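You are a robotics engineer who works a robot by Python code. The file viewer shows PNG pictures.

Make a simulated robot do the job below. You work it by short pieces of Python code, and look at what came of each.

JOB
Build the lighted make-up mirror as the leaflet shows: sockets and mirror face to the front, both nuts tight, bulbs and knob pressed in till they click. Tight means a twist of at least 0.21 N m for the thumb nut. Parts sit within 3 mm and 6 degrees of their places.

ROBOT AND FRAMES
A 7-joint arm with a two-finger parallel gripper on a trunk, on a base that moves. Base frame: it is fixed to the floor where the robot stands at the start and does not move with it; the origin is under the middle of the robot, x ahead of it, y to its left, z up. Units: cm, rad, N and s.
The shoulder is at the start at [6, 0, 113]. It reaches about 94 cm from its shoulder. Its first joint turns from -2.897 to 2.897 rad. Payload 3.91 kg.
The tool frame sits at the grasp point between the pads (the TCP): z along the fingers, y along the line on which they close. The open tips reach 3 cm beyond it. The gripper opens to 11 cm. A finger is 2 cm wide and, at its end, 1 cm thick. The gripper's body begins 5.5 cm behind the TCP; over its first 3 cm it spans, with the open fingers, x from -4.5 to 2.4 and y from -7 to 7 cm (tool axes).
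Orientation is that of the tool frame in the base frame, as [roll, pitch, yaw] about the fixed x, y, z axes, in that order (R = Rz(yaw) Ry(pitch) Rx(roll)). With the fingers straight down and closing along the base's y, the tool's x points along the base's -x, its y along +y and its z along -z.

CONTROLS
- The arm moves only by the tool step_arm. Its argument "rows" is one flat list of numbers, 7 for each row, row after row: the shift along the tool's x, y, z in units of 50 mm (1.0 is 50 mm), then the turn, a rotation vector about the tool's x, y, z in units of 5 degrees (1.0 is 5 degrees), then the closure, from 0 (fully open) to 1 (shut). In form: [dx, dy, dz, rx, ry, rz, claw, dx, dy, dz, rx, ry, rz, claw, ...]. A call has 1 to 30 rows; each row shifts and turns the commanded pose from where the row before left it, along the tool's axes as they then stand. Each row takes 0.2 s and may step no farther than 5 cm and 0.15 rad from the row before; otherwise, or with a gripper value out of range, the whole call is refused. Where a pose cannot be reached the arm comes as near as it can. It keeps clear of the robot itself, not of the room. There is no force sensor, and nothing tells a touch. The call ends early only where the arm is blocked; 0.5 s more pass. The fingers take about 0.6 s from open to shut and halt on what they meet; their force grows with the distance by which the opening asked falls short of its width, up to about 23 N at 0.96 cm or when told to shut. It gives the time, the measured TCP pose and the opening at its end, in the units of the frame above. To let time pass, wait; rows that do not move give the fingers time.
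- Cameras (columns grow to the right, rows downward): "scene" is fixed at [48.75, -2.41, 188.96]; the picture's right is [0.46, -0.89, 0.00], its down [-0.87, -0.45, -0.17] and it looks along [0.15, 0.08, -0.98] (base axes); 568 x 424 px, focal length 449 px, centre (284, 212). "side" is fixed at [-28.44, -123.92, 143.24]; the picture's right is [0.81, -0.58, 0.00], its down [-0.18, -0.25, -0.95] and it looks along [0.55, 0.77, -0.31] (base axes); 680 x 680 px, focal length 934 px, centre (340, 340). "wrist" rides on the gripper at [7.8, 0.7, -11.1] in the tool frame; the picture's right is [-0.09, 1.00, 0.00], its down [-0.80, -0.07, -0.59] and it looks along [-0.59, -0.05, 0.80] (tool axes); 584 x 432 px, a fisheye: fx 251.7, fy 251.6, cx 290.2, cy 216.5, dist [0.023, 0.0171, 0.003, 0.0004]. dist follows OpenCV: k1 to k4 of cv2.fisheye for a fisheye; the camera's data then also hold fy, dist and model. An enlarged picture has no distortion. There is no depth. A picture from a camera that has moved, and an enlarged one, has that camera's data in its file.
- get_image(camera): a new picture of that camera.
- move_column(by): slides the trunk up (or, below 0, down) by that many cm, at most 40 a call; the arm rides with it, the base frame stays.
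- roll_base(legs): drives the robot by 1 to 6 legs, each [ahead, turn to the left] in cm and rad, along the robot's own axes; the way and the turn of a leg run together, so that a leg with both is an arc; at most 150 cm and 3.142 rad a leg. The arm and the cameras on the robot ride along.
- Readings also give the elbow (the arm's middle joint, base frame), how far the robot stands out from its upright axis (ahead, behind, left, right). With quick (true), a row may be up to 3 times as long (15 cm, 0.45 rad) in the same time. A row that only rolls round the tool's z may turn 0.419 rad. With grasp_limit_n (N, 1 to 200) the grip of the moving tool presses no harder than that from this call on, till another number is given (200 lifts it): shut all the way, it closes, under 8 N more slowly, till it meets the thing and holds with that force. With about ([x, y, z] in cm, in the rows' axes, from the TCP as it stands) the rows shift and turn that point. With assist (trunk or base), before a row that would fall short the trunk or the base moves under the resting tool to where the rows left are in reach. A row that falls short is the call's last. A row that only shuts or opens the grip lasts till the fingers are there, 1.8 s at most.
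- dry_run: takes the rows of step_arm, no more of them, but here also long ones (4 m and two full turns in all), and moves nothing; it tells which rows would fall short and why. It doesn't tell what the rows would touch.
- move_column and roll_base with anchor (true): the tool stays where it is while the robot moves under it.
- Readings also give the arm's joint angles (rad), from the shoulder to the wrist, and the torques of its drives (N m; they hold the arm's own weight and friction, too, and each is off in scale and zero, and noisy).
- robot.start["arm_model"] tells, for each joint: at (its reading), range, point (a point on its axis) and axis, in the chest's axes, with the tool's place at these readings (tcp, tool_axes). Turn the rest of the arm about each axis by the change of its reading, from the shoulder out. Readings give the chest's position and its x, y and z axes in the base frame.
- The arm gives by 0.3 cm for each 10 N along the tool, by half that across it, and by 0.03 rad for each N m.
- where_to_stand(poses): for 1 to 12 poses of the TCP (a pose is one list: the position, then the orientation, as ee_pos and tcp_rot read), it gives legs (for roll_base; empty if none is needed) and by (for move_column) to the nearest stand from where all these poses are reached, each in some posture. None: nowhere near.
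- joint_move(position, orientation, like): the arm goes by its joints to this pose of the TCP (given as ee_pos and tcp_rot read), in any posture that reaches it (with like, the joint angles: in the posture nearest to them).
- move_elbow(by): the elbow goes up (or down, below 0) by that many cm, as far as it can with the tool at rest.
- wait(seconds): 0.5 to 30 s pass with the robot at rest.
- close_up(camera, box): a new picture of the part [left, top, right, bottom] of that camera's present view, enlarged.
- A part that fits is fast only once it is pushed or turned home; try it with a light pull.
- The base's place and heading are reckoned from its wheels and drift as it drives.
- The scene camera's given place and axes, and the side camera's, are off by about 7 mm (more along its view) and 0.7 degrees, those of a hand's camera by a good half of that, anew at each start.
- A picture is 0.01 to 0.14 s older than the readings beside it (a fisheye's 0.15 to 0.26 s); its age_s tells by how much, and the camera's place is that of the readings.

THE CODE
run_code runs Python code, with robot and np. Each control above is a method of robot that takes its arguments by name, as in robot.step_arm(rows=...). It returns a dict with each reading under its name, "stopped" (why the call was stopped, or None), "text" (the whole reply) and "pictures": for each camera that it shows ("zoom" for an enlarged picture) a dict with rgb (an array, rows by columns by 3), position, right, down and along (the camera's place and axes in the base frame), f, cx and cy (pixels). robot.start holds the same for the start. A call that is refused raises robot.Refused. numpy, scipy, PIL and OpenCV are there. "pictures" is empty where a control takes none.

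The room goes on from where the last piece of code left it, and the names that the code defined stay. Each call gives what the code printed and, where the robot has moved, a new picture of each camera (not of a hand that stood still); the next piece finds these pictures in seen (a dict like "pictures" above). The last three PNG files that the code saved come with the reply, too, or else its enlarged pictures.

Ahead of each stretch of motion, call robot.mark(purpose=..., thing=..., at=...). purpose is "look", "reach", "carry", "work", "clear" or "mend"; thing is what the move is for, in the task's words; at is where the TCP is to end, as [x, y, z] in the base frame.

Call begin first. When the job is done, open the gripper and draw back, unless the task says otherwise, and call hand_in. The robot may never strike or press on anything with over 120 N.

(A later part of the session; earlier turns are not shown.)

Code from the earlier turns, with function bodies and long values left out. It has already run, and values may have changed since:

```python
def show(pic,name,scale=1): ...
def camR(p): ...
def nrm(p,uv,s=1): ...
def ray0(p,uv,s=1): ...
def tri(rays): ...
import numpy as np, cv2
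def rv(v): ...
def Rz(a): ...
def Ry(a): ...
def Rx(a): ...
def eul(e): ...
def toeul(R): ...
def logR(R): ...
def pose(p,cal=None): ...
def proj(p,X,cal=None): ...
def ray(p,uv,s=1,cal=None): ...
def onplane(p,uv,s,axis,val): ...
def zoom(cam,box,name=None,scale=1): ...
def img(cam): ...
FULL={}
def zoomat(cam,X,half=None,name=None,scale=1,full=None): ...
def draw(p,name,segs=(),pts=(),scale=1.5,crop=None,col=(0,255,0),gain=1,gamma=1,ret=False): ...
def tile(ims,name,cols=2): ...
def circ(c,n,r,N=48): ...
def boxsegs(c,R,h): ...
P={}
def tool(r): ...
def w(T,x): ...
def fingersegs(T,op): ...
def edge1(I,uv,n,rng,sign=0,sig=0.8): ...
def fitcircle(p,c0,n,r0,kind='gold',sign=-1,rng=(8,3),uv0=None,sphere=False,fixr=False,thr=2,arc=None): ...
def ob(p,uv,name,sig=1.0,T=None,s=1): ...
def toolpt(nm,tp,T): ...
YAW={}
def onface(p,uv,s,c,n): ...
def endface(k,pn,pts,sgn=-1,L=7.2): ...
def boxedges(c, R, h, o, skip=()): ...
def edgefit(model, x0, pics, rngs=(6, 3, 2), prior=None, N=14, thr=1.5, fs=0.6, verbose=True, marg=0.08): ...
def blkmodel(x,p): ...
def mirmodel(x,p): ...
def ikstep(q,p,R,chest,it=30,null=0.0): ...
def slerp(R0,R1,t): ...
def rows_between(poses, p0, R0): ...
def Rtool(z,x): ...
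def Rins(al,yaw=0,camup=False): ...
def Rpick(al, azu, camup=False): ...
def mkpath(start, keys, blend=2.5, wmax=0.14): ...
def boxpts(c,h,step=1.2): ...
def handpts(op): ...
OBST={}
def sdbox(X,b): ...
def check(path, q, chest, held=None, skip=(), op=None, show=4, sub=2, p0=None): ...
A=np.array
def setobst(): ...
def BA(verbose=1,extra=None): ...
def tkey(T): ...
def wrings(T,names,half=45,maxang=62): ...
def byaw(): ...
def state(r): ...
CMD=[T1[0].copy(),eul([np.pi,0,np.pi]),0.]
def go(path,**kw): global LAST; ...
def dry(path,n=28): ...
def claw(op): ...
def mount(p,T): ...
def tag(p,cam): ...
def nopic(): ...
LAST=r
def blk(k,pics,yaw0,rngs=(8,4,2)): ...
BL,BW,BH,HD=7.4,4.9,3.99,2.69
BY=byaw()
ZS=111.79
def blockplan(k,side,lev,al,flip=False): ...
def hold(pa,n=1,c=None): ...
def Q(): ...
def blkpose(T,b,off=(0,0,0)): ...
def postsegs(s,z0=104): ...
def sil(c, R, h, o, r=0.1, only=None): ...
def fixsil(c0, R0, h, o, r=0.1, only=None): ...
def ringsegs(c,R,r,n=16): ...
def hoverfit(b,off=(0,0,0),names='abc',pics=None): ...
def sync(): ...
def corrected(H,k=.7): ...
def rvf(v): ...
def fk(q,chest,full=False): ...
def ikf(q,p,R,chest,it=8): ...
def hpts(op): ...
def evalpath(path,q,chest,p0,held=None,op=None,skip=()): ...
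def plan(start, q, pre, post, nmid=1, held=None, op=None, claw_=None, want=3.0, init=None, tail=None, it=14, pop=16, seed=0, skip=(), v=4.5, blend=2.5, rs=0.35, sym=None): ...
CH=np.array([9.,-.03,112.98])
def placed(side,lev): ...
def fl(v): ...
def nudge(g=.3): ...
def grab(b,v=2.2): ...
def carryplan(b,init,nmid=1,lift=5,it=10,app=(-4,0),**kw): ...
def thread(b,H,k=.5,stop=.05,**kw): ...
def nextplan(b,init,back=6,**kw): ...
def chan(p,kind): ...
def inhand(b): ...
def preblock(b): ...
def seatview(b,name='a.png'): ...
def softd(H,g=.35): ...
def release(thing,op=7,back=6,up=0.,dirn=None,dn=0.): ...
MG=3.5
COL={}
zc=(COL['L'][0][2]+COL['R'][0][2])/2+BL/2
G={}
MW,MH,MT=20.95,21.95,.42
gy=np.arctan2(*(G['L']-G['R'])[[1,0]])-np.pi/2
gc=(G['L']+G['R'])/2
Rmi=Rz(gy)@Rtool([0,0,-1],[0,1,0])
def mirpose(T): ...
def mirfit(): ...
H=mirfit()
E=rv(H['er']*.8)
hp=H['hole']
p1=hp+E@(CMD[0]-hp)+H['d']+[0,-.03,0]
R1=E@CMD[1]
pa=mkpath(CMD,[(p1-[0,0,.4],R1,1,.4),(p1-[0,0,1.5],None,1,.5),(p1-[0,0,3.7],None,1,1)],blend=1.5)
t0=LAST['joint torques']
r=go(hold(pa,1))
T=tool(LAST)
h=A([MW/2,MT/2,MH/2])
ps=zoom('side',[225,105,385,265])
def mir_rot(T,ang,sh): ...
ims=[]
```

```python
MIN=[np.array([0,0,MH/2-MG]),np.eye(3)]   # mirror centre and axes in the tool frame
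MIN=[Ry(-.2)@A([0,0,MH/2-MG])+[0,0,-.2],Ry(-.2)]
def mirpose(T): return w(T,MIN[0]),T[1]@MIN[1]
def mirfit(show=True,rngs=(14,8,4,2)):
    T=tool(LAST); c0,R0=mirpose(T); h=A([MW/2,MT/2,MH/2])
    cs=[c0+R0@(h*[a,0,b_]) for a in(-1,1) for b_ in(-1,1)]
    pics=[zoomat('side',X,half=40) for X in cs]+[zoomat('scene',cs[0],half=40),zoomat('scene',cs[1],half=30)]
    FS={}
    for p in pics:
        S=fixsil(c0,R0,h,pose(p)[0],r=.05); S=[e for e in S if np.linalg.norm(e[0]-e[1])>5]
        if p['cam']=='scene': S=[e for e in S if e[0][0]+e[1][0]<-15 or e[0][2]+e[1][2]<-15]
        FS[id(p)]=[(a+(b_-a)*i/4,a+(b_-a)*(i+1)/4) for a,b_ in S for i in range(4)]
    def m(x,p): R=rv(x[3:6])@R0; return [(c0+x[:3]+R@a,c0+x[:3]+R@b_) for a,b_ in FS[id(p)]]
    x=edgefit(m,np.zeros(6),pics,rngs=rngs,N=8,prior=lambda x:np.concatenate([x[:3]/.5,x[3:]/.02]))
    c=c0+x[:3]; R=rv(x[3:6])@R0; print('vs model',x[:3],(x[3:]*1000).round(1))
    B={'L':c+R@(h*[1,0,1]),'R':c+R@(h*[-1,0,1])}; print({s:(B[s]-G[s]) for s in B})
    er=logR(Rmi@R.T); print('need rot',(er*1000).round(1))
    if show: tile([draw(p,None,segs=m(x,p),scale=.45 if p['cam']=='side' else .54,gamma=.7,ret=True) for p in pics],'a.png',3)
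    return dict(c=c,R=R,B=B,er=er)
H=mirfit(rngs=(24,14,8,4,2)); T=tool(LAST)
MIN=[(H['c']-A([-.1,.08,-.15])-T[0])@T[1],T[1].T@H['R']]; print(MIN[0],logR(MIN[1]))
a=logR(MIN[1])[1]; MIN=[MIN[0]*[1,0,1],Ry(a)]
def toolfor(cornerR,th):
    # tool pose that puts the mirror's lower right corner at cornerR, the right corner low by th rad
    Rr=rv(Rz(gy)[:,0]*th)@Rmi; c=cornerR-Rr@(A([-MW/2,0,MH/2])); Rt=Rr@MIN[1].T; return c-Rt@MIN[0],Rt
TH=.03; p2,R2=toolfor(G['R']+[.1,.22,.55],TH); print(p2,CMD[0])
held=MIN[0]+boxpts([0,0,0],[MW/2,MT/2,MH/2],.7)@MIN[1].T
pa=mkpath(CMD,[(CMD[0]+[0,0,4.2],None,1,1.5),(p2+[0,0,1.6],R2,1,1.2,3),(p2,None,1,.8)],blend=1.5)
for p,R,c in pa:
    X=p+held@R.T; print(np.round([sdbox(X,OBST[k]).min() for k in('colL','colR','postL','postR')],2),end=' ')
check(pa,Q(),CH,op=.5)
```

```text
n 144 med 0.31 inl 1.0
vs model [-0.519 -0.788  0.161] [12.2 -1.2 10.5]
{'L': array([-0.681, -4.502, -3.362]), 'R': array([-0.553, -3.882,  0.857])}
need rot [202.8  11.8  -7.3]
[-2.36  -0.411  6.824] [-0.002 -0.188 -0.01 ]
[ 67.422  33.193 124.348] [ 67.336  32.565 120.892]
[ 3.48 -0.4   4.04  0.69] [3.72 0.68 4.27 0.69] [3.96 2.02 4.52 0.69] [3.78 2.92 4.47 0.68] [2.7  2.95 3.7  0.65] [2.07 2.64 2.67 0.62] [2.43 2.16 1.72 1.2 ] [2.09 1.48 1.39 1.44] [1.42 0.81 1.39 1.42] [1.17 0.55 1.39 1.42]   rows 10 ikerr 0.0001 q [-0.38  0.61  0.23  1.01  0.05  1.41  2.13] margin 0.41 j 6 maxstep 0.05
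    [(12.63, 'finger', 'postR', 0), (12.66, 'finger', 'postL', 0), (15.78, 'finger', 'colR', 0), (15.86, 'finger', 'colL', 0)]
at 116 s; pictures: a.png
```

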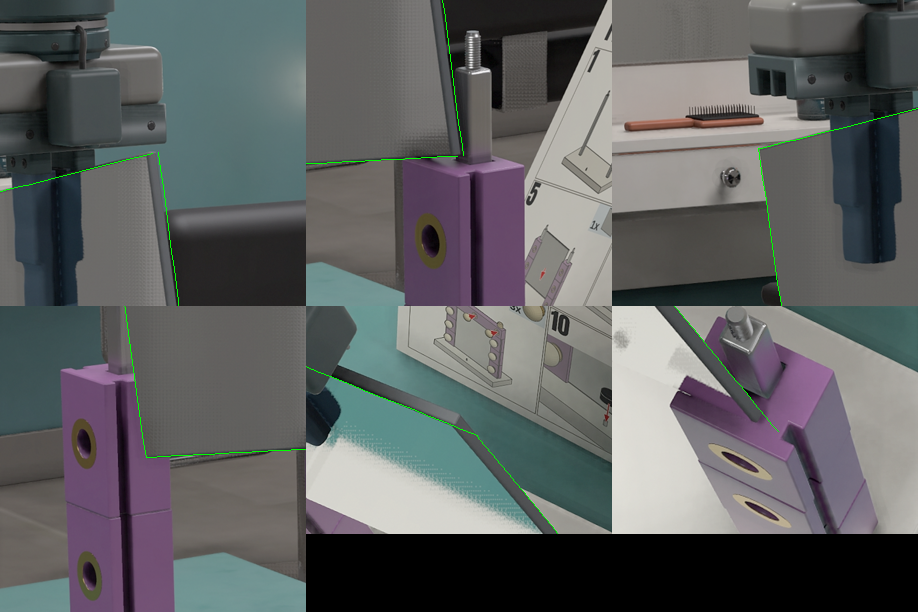

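```python
MIN=[Ry(-.2)@A([0,0,MH/2-MG])+[0,0,-.2],Ry(-.2)]
def mirfit(show=True,rngs=(14,8,4,2),sx=.1,sr=.004,bias=(-.1,.08,-.15),scene=True):
    T=tool(LAST); c0,R0=mirpose(T); c0=c0+bias; h=A([MW/2,MT/2,MH/2])
    cs=[c0+R0@(h*[a,0,b_]) for a in(-1,1) for b_ in(-1,1)]
    pics=[zoomat('side',X,half=40) for X in cs]+[zoomat('scene',cs[0],half=40),zoomat('scene',cs[1],half=30)]
    FS={}
    for p in pics:
        S=fixsil(c0,R0,h,pose(p)[0],r=.05); S=[e for e in S if np.linalg.norm(e[0]-e[1])>5]
        if p['cam']=='scene': S=[e for e in S if e[0][0]+e[1][0]<-15 or e[0][2]+e[1][2]<-15]
        FS[id(p)]=[(a+(b_-a)*i/4,a+(b_-a)*(i+1)/4) for a,b_ in S for i in range(4)]
    def m(x,p): R=rv(x[3:6])@R0; return [(c0+x[:3]+R@a,c0+x[:3]+R@b_) for a,b_ in FS[id(p)]]
    x=edgefit(m,np.zeros(6),pics[:4],rngs=rngs,N=8,prior=lambda x:x/[.003,.5,.5,.03,.0003,.0003])
    if scene: x=edgefit(m,x,pics,rngs=(7,4,2),N=8,prior=lambda x:x/[sx,.5,.5,.03,sr,sr])
    c=c0+x[:3]; R=rv(x[3:6])@R0; print('vs model',x[:3],(x[3:]*1000).round(1))
    B={'L':c+R@(h*[1,0,1]),'R':c+R@(h*[-1,0,1])}; print({s:(B[s]-G[s]) for s in B})
    er=logR(Rmi@R.T); print('need rot',(er*1000).round(1))
    if show: tile([draw(p,None,segs=m(x,p),scale=.45 if p['cam']=='side' else .54,gamma=.7,ret=True) for p in pics],'a.png',3)
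    return dict(c=c,R=R,B=B,er=er)
H=mirfit(rngs=(24,14,8,4,2)); T=tool(LAST)
MIN=[(H['c']-A([-.1,.08,-.15])-T[0])@T[1],T[1].T@H['R']]; print(MIN[0],logR(MIN[1]))
a=logR(MIN[1])[1]; MIN=[MIN[0]*[1,0,1],Ry(a)]
p2,R2=toolfor(G['R']+[.1,.17,.6],TH); print(p2,CMD[0])
held=MIN[0]+boxpts([0,0,0],[MW/2,MT/2,MH/2],.7)@MIN[1].T
pa=mkpath(CMD,[(CMD[0]+[0,0,4.2],None,1,1.5),(p2+[0,0,1.6],R2,1,1.2,3),(p2,None,1,.8)],blend=1.5)
for p,R,c in pa:
    X=p+held@R.T; print(np.round([sdbox(X,OBST[k]).min() for k in('colL','colR','postL','postR')],2),end=' ')
```

```text
n 108 med 0.62 inl 0.99
  n 159 med 0.42 inl 1.0
vs model [0.052 0.031 0.14 ] [4.9 2.2 5.3]
{'L': array([-0.211, -3.697, -3.591]), 'R': array([-0.176, -3.047,  0.777])}
need rot [210.1   7.9  -2.5]
[-1.456  0.053  6.986] [ 0.002 -0.195 -0.005]
[ 67.418  32.173 124.36 ] [ 67.336  32.565 120.892]
[ 2.61 -0.37  3.14  0.68] [2.85 0.73 3.38 0.68] [3.11 2.06 3.64 0.68] [3.01 2.96 3.68 0.68] [2.17 2.97 3.15 0.65] [1.91 2.66 2.42 0.64] [2.45 2.2  1.7  1.22] [2.15 1.53 1.44 1.39] [1.48 0.86 1.44 1.37] [1.23 0.6  1.44 1.37]
at 116 s; pictures: a.png
```

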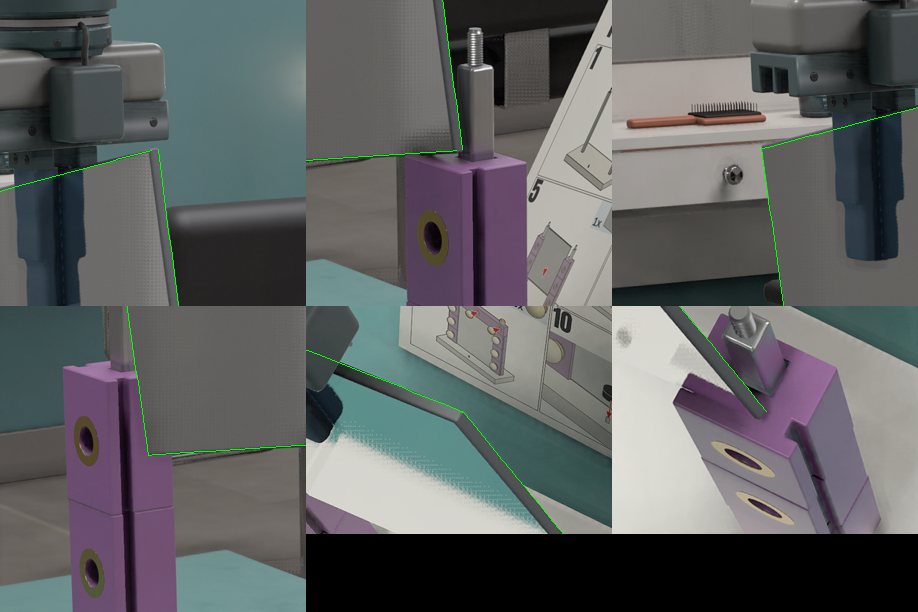

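```python
robot.mark(purpose='mend',thing='mirror, lift it clear and level it over the grooves',at=fl(p2))
r=go(hold(pa,2)); print(r['joint torques']); H=mirfit()
def groovepics(name='b.png'):
    FULL['wrist']=img('wrist')
    ims=[draw(zoomat('scene',G['R'],half=12),None,pts=[G['R']],scale=.85,gamma=.8,ret=True),draw(zoomat('wrist',G['L'],half=25),None,pts=[G['L']],scale=.62,gamma=.7,ret=True),draw(zoomat('side',G['R'],half=12),None,pts=[G['R']],scale=.53,gamma=.7,ret=True),draw(zoomat('side',G['L'],half=12),None,pts=[G['L']],scale=.53,gamma=.7,ret=True)]
    tile(ims,name)
groovepics()
```

```text
t 118.2 pos [ 67.63  32.27 124.45] err [0.21 0.1  0.09] rot [-3.  -1.5 -4.4] op 0.48 q [-0.37  0.59  0.22  1.04  0.07  1.4   2.11] 
[-0.18, -22.26, 1.3, -9.64, 0.31, -0.18, -0.02]
  n 107 med 0.44 inl 0.98
  n 170 med 0.29 inl 1.0
vs model [-0.035  0.094 -0.035] [ 5.6 -3.9  6.5]
{'L': array([0.223, 0.246, 1.161]), 'R': array([0.271, 0.447, 0.479])}
need rot [-32.5   5.5  -2.2]
at 118 s; pictures: scene, wrist, side, a.png, b.png
```

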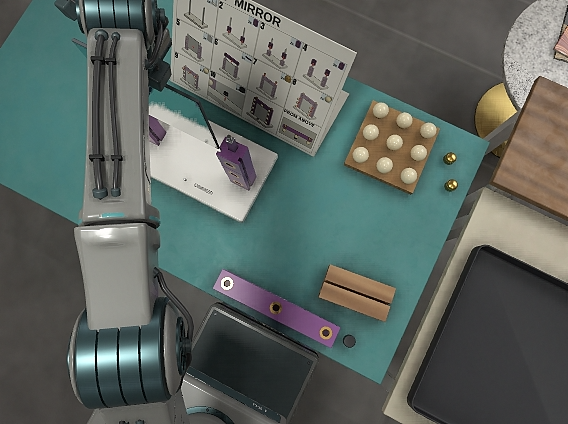

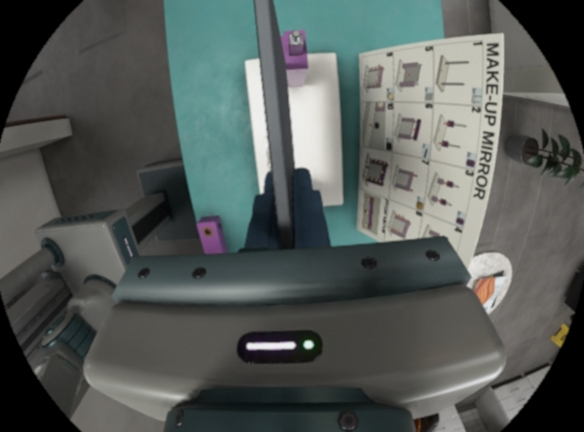

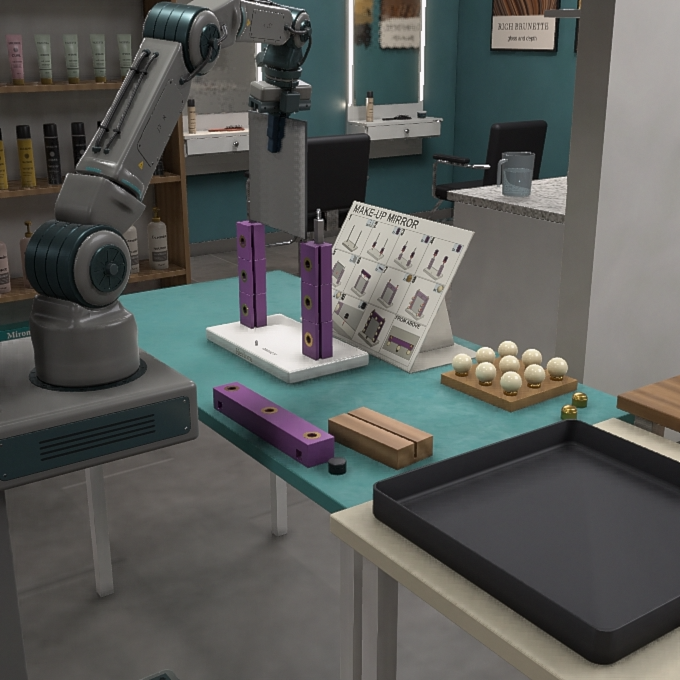

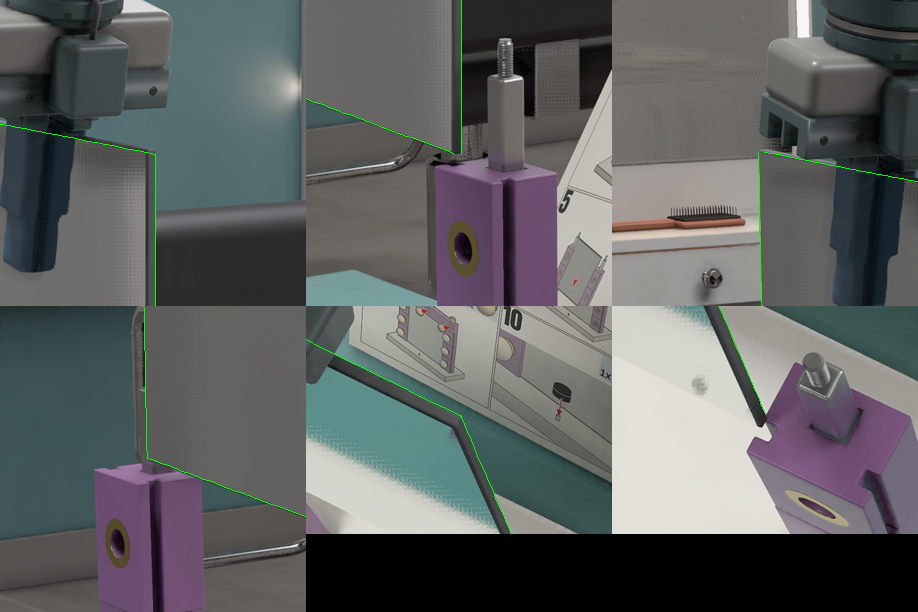

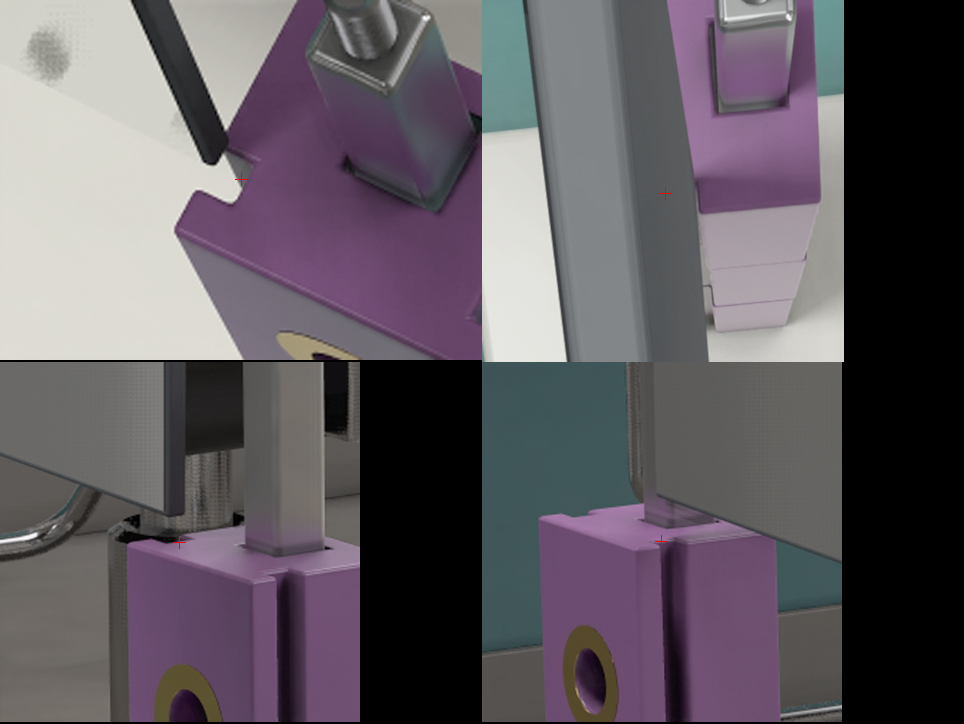

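```python
pt=zoomat('scene',G['R'],half=12); ps=zoomat('side',G['R'],half=12); pw=zoomat('wrist',G['L'],half=25); print(pt['f'],ps['f'],pw['f'])
print('groove',A([onplane(pt,uv,.85,2,zc) for uv in[(197,190),(234,205),(259,161),(225,148)]]))
print('corner',tri([ray(pt,(222,154),.85),ray(ps,(176.5,152.5),.53)]))
tile([draw(pt,None,scale=2.6,crop=(170,110,370,310),gamma=.8,ret=True),draw(ps,None,scale=2.0,crop=(200,180,460,440),gamma=.6,ret=True)],'a.png')
draw(pw,'b.png',scale=2.2,crop=(230,150,480,400),gamma=.6)
```

```text
7182.2 14946.3 2055.3
groove [[ 66.865  22.496 105.342]
 [ 66.904  21.923 105.342]
 [ 67.632  21.912 105.342]
 [ 67.586  22.433 105.342]]
corner (array([ 67.36 ,  22.256, 105.929]), [0.00014033330636095204, 0.00014033330637516447])
at 118 s; pictures: a.png, b.png
```

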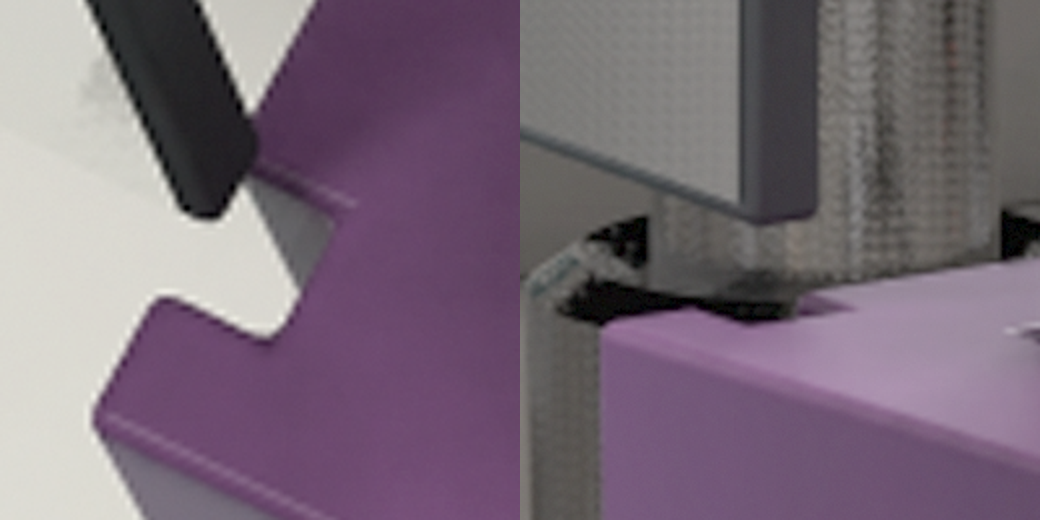

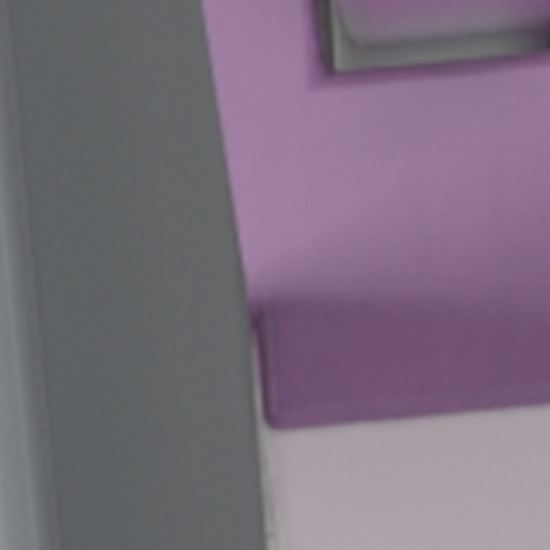

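```python
cv_=lambda uv,off,s:(A(uv)/s+A(off))
gr=A([onplane(pt,cv_(uv,(170,110),2.6),1,2,zc-.04) for uv in[(165,297),(272,342),(335,222),(247,175)]]); print(gr)
cR,e=tri([ray(pt,cv_((237,187),(170,110),2.6)),ray(ps,cv_((267.5,219.5),(200,180),2))]); print(cR,e)
print(A([onplane(pt,cv_(uv,(170,110),2.6),1,2,cR[2]) for uv in[(215,219),(259,155)]]))
print('L back corner',onplane(pw,cv_((247,283),(230,150),2.2),1,2,zc+1.25),'L groove back wall',onplane(pw,cv_((261,328),(230,150),2.2),1,2,zc-.04),onplane(pw,cv_((268,420),(230,150),2.2),1,2,zc-.04)); nopic()
```

```text
[[ 66.875  22.485 105.302]
 [ 66.905  21.94  105.302]
 [ 67.543  21.952 105.302]
 [ 67.561  22.423 105.302]]
[ 67.362  22.256 105.904] [0.006395960463683038, 0.006395960463692472]
[[ 67.177  22.277 105.904]
 [ 67.537  22.241 105.904]]
L back corner [ 68.007  43.22  106.592] L groove back wall [ 68.053  43.242 105.302] [ 68.048  42.777 105.302]
at 118 s; pictures: z.png
```

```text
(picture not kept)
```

```python
G['R']=A([67.225,21.945,zc]); G['L']=A([67.33,43.19,zc])
def about(pt_,rot,shift):
    E=rv(rot); return pt_+E@(CMD[0]-pt_)+shift,E@CMD[1]
p1,R1=about(cR,[0,0,-.003],A([-.135,-.17,0]))
robot.mark(purpose='carry',thing='mirror into the grooves',at=fl(p1-[0,0,23]))
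pa=mkpath(CMD,[(p1-[0,0,.2],R1,1,.3),(p1-[0,0,.85],None,1,.4)],blend=1)
r=go(hold(pa,2)); print(r['joint torques'])
def groovepics():
    FULL['wrist']=img('wrist'); pt=zoomat('scene',A([67.28,22,zc]),half=12); ps=zoomat('side',A([67.28,22,zc]),half=12); pw=zoomat('wrist',G['L'],half=25); pl=zoomat('side',G['L'],half=12)
    tile([draw(pt,None,scale=2.2,crop=(170,110,370,310),gamma=.8,ret=True),draw(ps,None,scale=1.7,crop=(200,180,460,440),gamma=.6,ret=True),draw(pw,None,scale=1.76,crop=(230,150,480,400),gamma=.6,ret=True),draw(pl,None,scale=1.7,crop=(200,180,460,440),gamma=.6,ret=True)],'a.png'); return pt,ps,pw,pl
pt,ps,pw,pl=groovepics()
```

```text
t 119.7 pos [ 67.32  31.93 123.49] err [ 0.01 -0.07 -0.02] rot [-3.  -1.5 -1.4] op 0.48 q [-0.36  0.58  0.22  1.09  0.07  1.37  2.1 ] 
[-0.48, -23.07, 1.46, -9.36, 0.37, -0.29, 0.04]
at 120 s; pictures: scene, wrist, side, a.png
```

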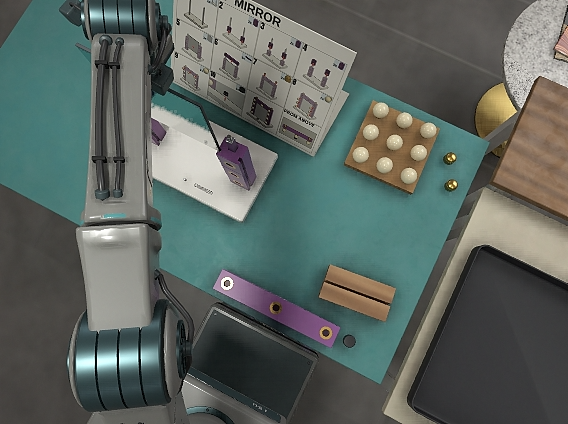

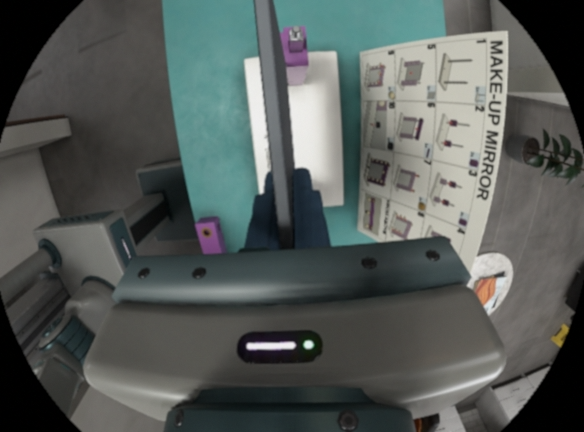

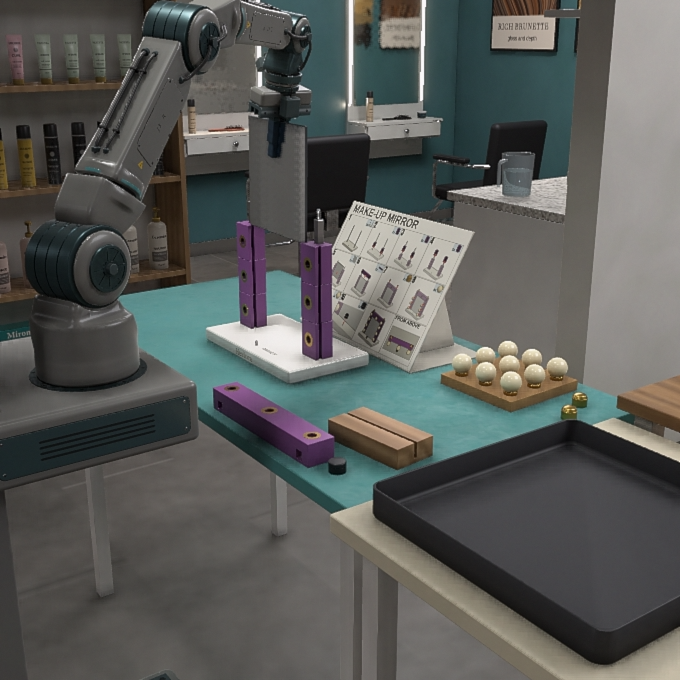

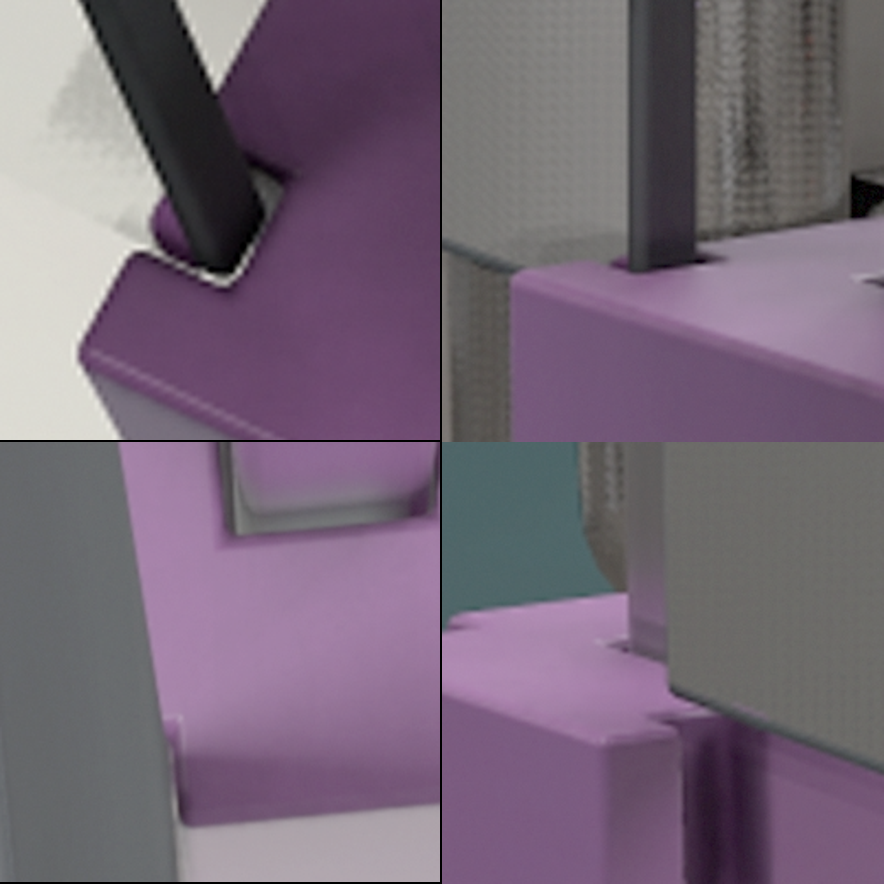

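```python
cR2=cR+[-.135,-.17,-.85]
p1,R1=about(cR2,[-.031,0,0],A([0,0,-.25]))
pa=mkpath(CMD,[(p1,R1,1,.35),(p1-[0,0,.6],None,1,.5)],blend=1)
r=go(hold(pa,1)); print(r['joint torques']); pt,ps,pw,pl=groovepics()
```

```text
t 121.3 pos [ 67.32  32.64 122.28] err [ 0.01  0.07 -0.06] rot [ 5.  -1.4 -0.3] op 0.48 q [-0.39  0.6   0.21  1.09  0.05  1.36  2.12] 
[-0.2, -23.44, 1.36, -9.61, 0.3, -0.18, 0.02]
at 121 s; pictures: scene, wrist, side, a.png
```

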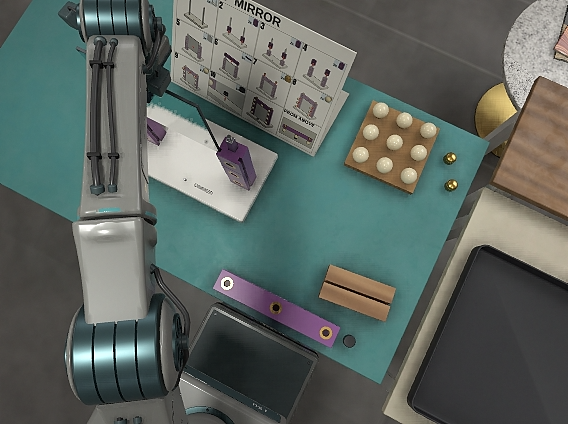

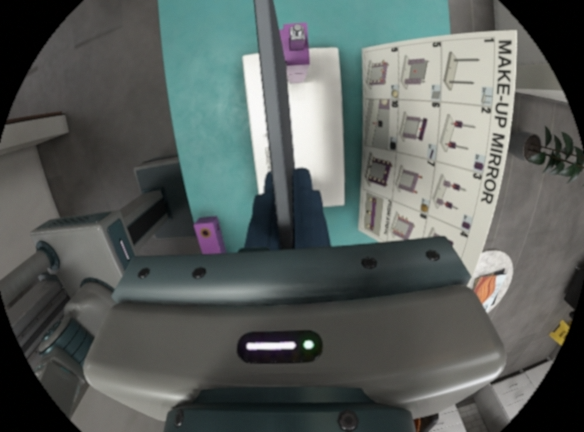

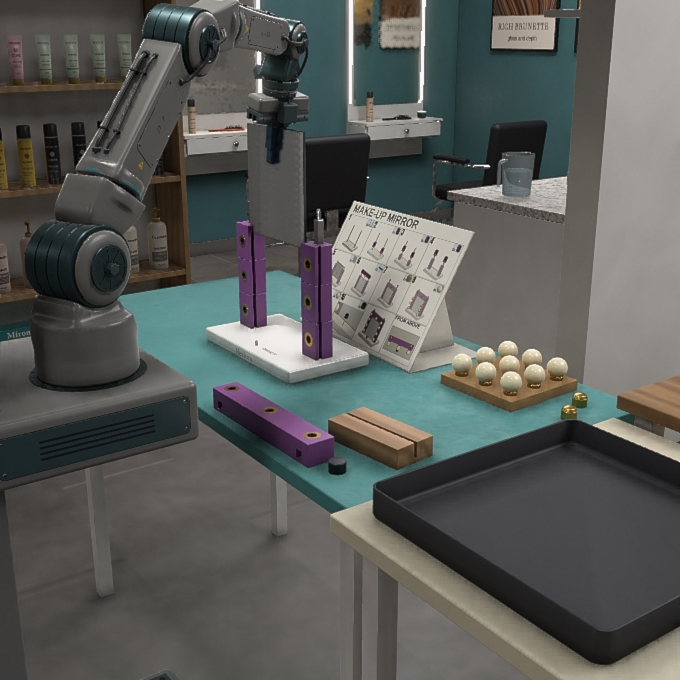

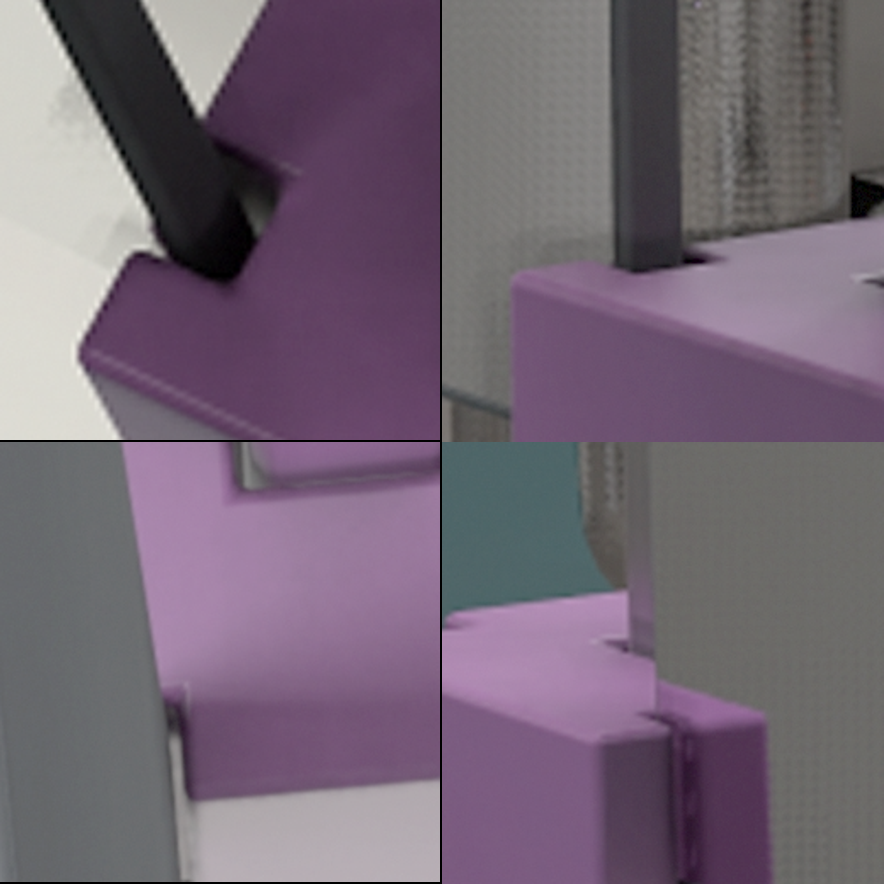

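```python
zb=104.15; base_p=CMD[0].copy()
for i,zs in enumerate([zc-7.45,zc-14.9]):
    p=base_p+[.05,0,0]; pa=mkpath(CMD,[(p-[0,0,zb-zs-.4],None,1,2),(p-[0,0,zb-zs+.6],None,1,.5)],blend=1.5)
    r=go(pa); tq=r['joint torques']; print(tq); e=tool(r)[0]-CMD[0]
    if e[2]>.25 or tq[1]>-20.5: print('caught?'); break
p=zoom('side',[225,200,385,360]); draw(p,'a.png',scale=.9,gamma=.7)
```

```text
t 123.1 pos [ 67.4   32.51 115.49] err [ 0.04 -0.06  0.  ] rot [ 4.9 -3.3 -0.7] op 0.48 q [-0.38  0.62  0.2   1.25  0.06  1.18  2.09] 
[-0.36, -23.61, 1.44, -9.09, 0.27, -0.26, 0.07]
t 124.9 pos [ 67.39  32.61 108.02] err [ 0.03  0.04 -0.02] rot [ 4.9 -3.3 -0.7] op 0.48 q [-0.38  0.68  0.18  1.36  0.06  1.    2.07] 
[0.02, -24.13, 1.67, -8.88, 0.34, -0.28, 0.0]
at 125 s; pictures: scene, wrist, side, a.png
```

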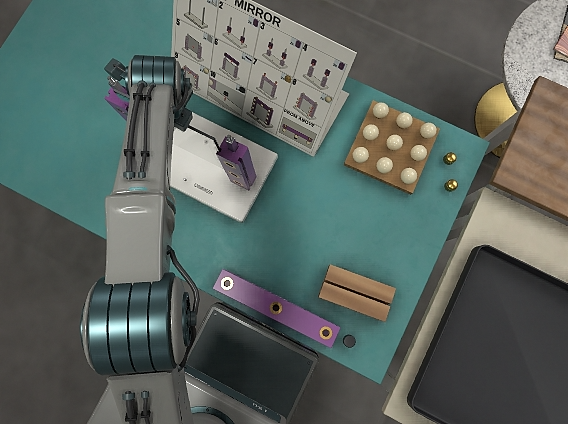

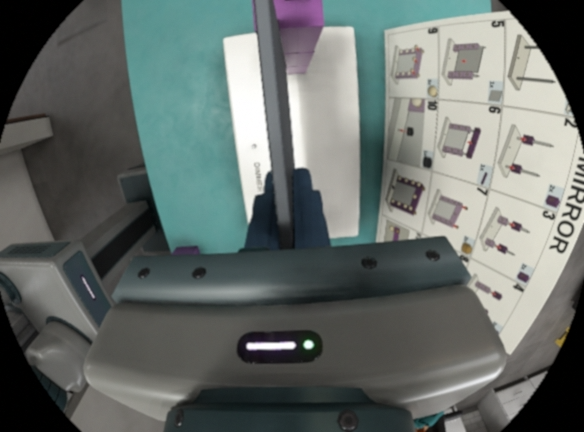

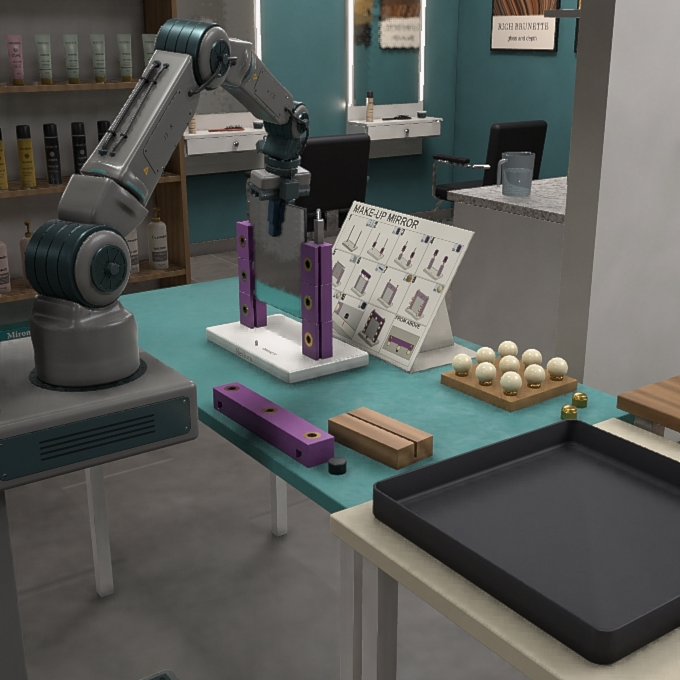

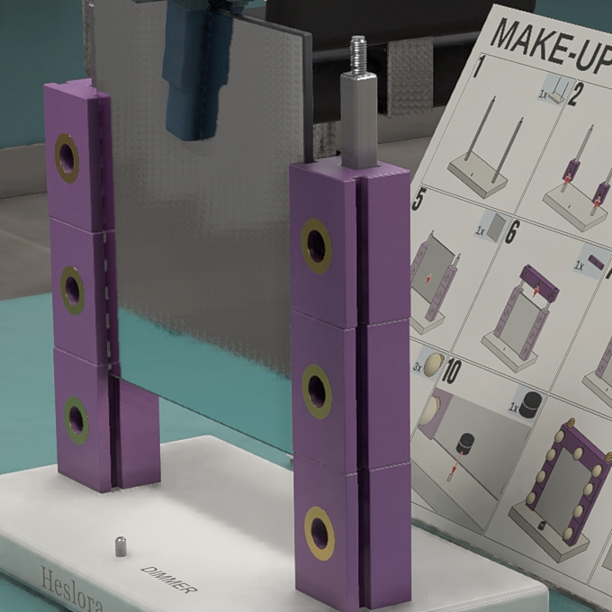

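```python
zb_meas=onplane(p,(121,378),.9,0,67.13); print(zb_meas)
zb=zc-14.9-.6; dz=zb-83.0
pa=mkpath(CMD,[(CMD[0]-[0,0,dz-.7],None,1,2),(CMD[0]-[0,0,dz+.05],None,1,.5)],blend=1.5); check(pa,Q(),CH,op=.5)
r=go(hold(pa,1)); print(r['joint torques'])
p=zoomat('side',A([67.2,40,84]),half=30); p2_=zoomat('side',A([67.2,24,105]),half=30)
tile([draw(x,None,scale=.65,gamma=.7,ret=True) for x in(p,p2_)],'a.png')
OBST['mirror']=(A([67.27,32.57,94]),Rz(gy),A([.22,10.5,11]))
BG=2.0 # depth of the fingertips below the socket face
Rb_=Rz(YAW['bar'])@Rtool([0,0,-1],[0,1,0]); pb_=P['barM']+[0,0,3-BG]
st=(CMD[0]+[0,0,9],CMD[1],claw(3)); q_=ikstep(Q(),st[0],st[1],CH)[0]
pa,q1=plan(st,q_,[],[(pb_+[0,0,5],Rb_,claw(7),3.5)],tail=[(pb_,None,None,3)],init=[(A([55,20,108]),slerp(st[1],Rb_,.5))],it=8); check(pa,q_,CH);
```

```text
[67.13  41.34  89.857]
  rows 6 ikerr 0.0 q [-0.39  0.76  0.18  1.42  0.06  0.87  2.05] margin 0.93 j 7 maxstep 0.04
    [(4.46, 'body', 'colR', 5), (4.97, 'cam', 'postL', 5), (5.74, 'body', 'postR', 2), (6.0, 'neck', 'postR', 5)]
t 126.4 pos [ 67.49  32.56 101.23] err [ 0.13 -0.01  0.09] rot [-0.1 -3.3  0.3] op 0.48 q [-0.38  0.76  0.19  1.43  0.04  0.87  2.06] 
[-0.49, -23.31, 1.45, -7.3, 0.26, -0.08, 0.15]
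  cost 32.0 rows 16 short 0.0 margin 0.15 j 4 maxstep 0.13 err 0.002 qend [ 0.04  0.5   0.03  2.51 -0.09  0.13  1.63] tail [ 0.02  0.67 -0.    2.49 -0.1  -0.02  1.64]
  rows 16 ikerr 0.0001 q [ 0.04  0.5   0.03  2.51 -0.09  0.13  1.63] margin 0.05 j 4 maxstep 0.13
    [(2.31, 'finger', 'mirror', 0), (3.18, 'finger', 'bar', 15), (4.92, 'body', 'postR', 2), (5.43, 'finger', 'colR', 3)]
at 126 s; pictures: scene, wrist, side, a.png
```

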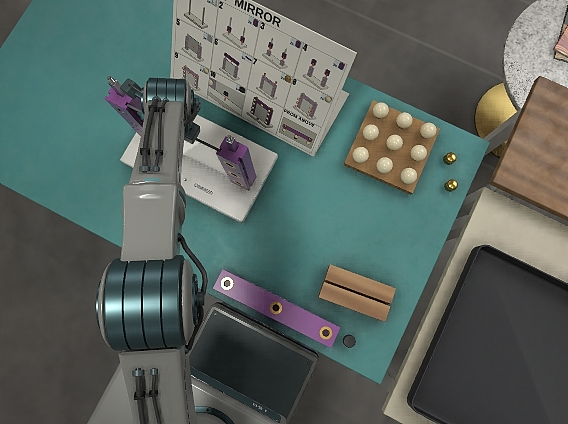

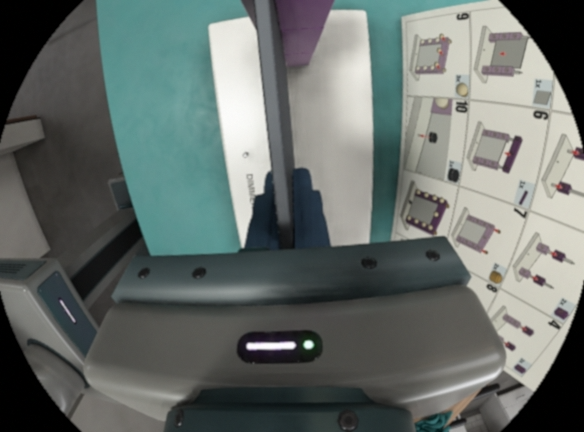

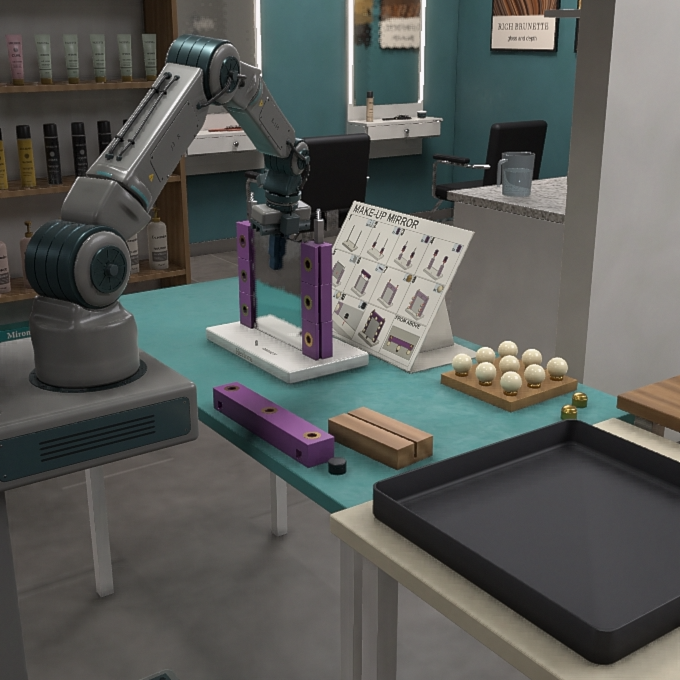

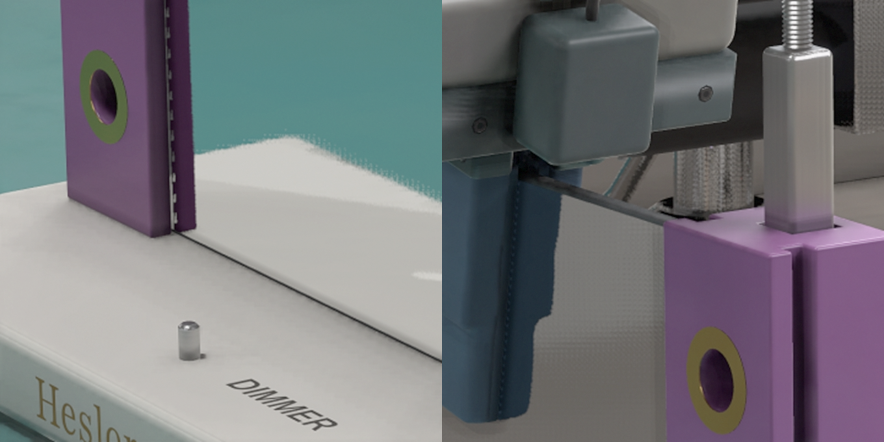

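```python
BARL=29.85
Rbi=Rz(BY)@Rtool([1,0,0],[0,1,0]); pc=(P['postL']+P['postR'])/2
def bar_tcp(zbot): return A([pc[0],pc[1],zbot+BW/2])-Rz(BY)[:,0]*(HD+3-BG)
hb=bar_tcp(ZS+.8)+[.18,-.07,0]; heldb=boxpts([0,0,3-BG+BH/2],[BARL/2,BW/2,BH/2],1.6)
OBST_bar=OBST.pop('bar'); stb=(pb_,Rb_,1.); qb=ikstep(q1,pb_,Rb_,CH)[0]
pcar,q2=plan(stb,qb,[(pb_+[0,0,4],None,1,2.5)],[(hb+[-5,0,2.6],rv([0,.12,0])@Rbi,1,4),(hb+[0,0,2],Rbi,1,2.2),(hb,None,1,1.3)],held=heldb,op=5,tail=[(bar_tcp(zc),None,1,2)],init=[(A([54,14,104]),Rz(.3)@slerp(Rb_,Rbi,.5))],it=10,v=4); check(pcar,qb,CH,held=heldb,op=5,skip=[('held','table')])
OBST['bar']=OBST_bar
full=[st]+pa+[stb]+pcar+[(bar_tcp(zc),Rbi,1)]; dry(full)
```

```text
cost 43.3 rows 20 short 0.19 margin 0.11 j 4 maxstep 0.24 err 0.0014 qend [-0.97  0.56 -0.17  2.05  0.93 -1.16  1.21] tail [-0.97  0.73 -0.16  2.05  0.91 -1.25  1.35]
  rows 20 ikerr 0.0001 q [-0.97  0.56 -0.17  2.05  0.93 -1.16  1.21] margin 0.01 j 4 maxstep 0.24
    [(0.79, 'held', 'postR', 19), (0.8, 'held', 'postL', 19), (2.08, 'held', 'knob', 0), (2.27, 'finger', 'table', 0)]
dry: every row is in reach
at 126 s; pictures: scene, wrist, side
```

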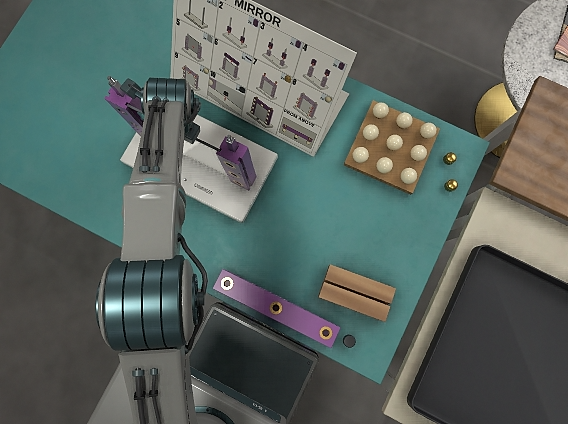

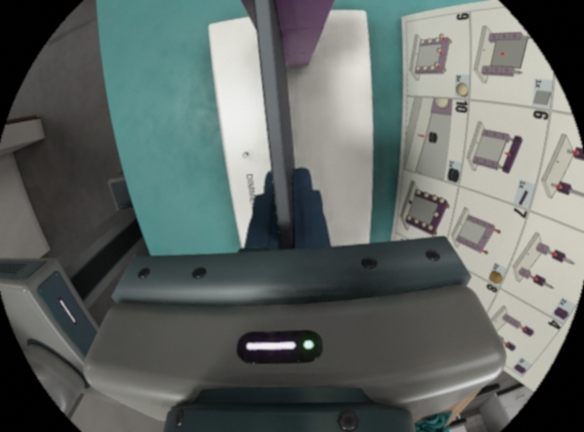

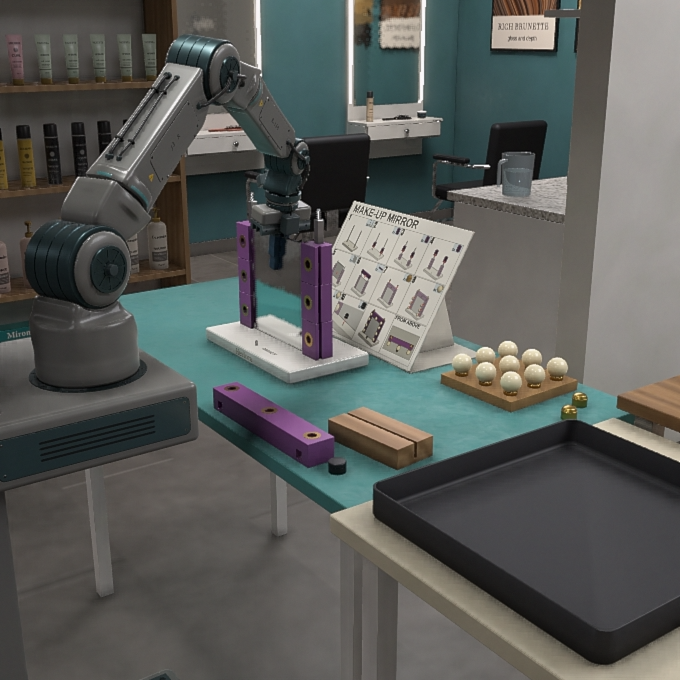

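```python
release('mirror',op=3,back=9,dirn=[0,0,1]); nudge(); robot.mark(purpose='reach',thing='top bar',at=fl(pb_))
r=go(hold(pa,2)); nudge(); FULL['wrist']=img('wrist'); ims=[]
for k in('barM','barL'):
    p=zoomat('wrist',P[k],half=60); f=fitcircle(p,P[k],[0,0,1],1.4,kind='g7',rng=(22,6,2),thr=1); print(k,f and (f['n'],round(f['r'],3),f['c']-P[k]))
    ims.append(draw(p,None,segs=boxsegs(*OBST['bar']),scale=.55,ret=True))
tile(ims,'a.png')
```

```text
t 128.2 pos [ 67.44  32.53 110.22] err [ 0.08 -0.04  0.08] rot [-0.1 -5.3 -0.1] op 2.97 q [-0.39  0.65  0.19  1.33  0.06  1.06  2.08] 
t 131.9 pos [44.61 -0.5  90.04] err [-0.11  0.09  0.11] rot [ 5.   3.6 -1.1] op 7.01 q [ 0.05  0.49  0.03  2.52 -0.07  0.13  1.61] 
barM (72, np.float64(1.396), array([ 0.031, -0.025,  0.   ]))
barL (25, np.float64(1.406), array([0.034, 0.011, 0.   ]))
at 132 s; pictures: scene, wrist, side, a.png
```

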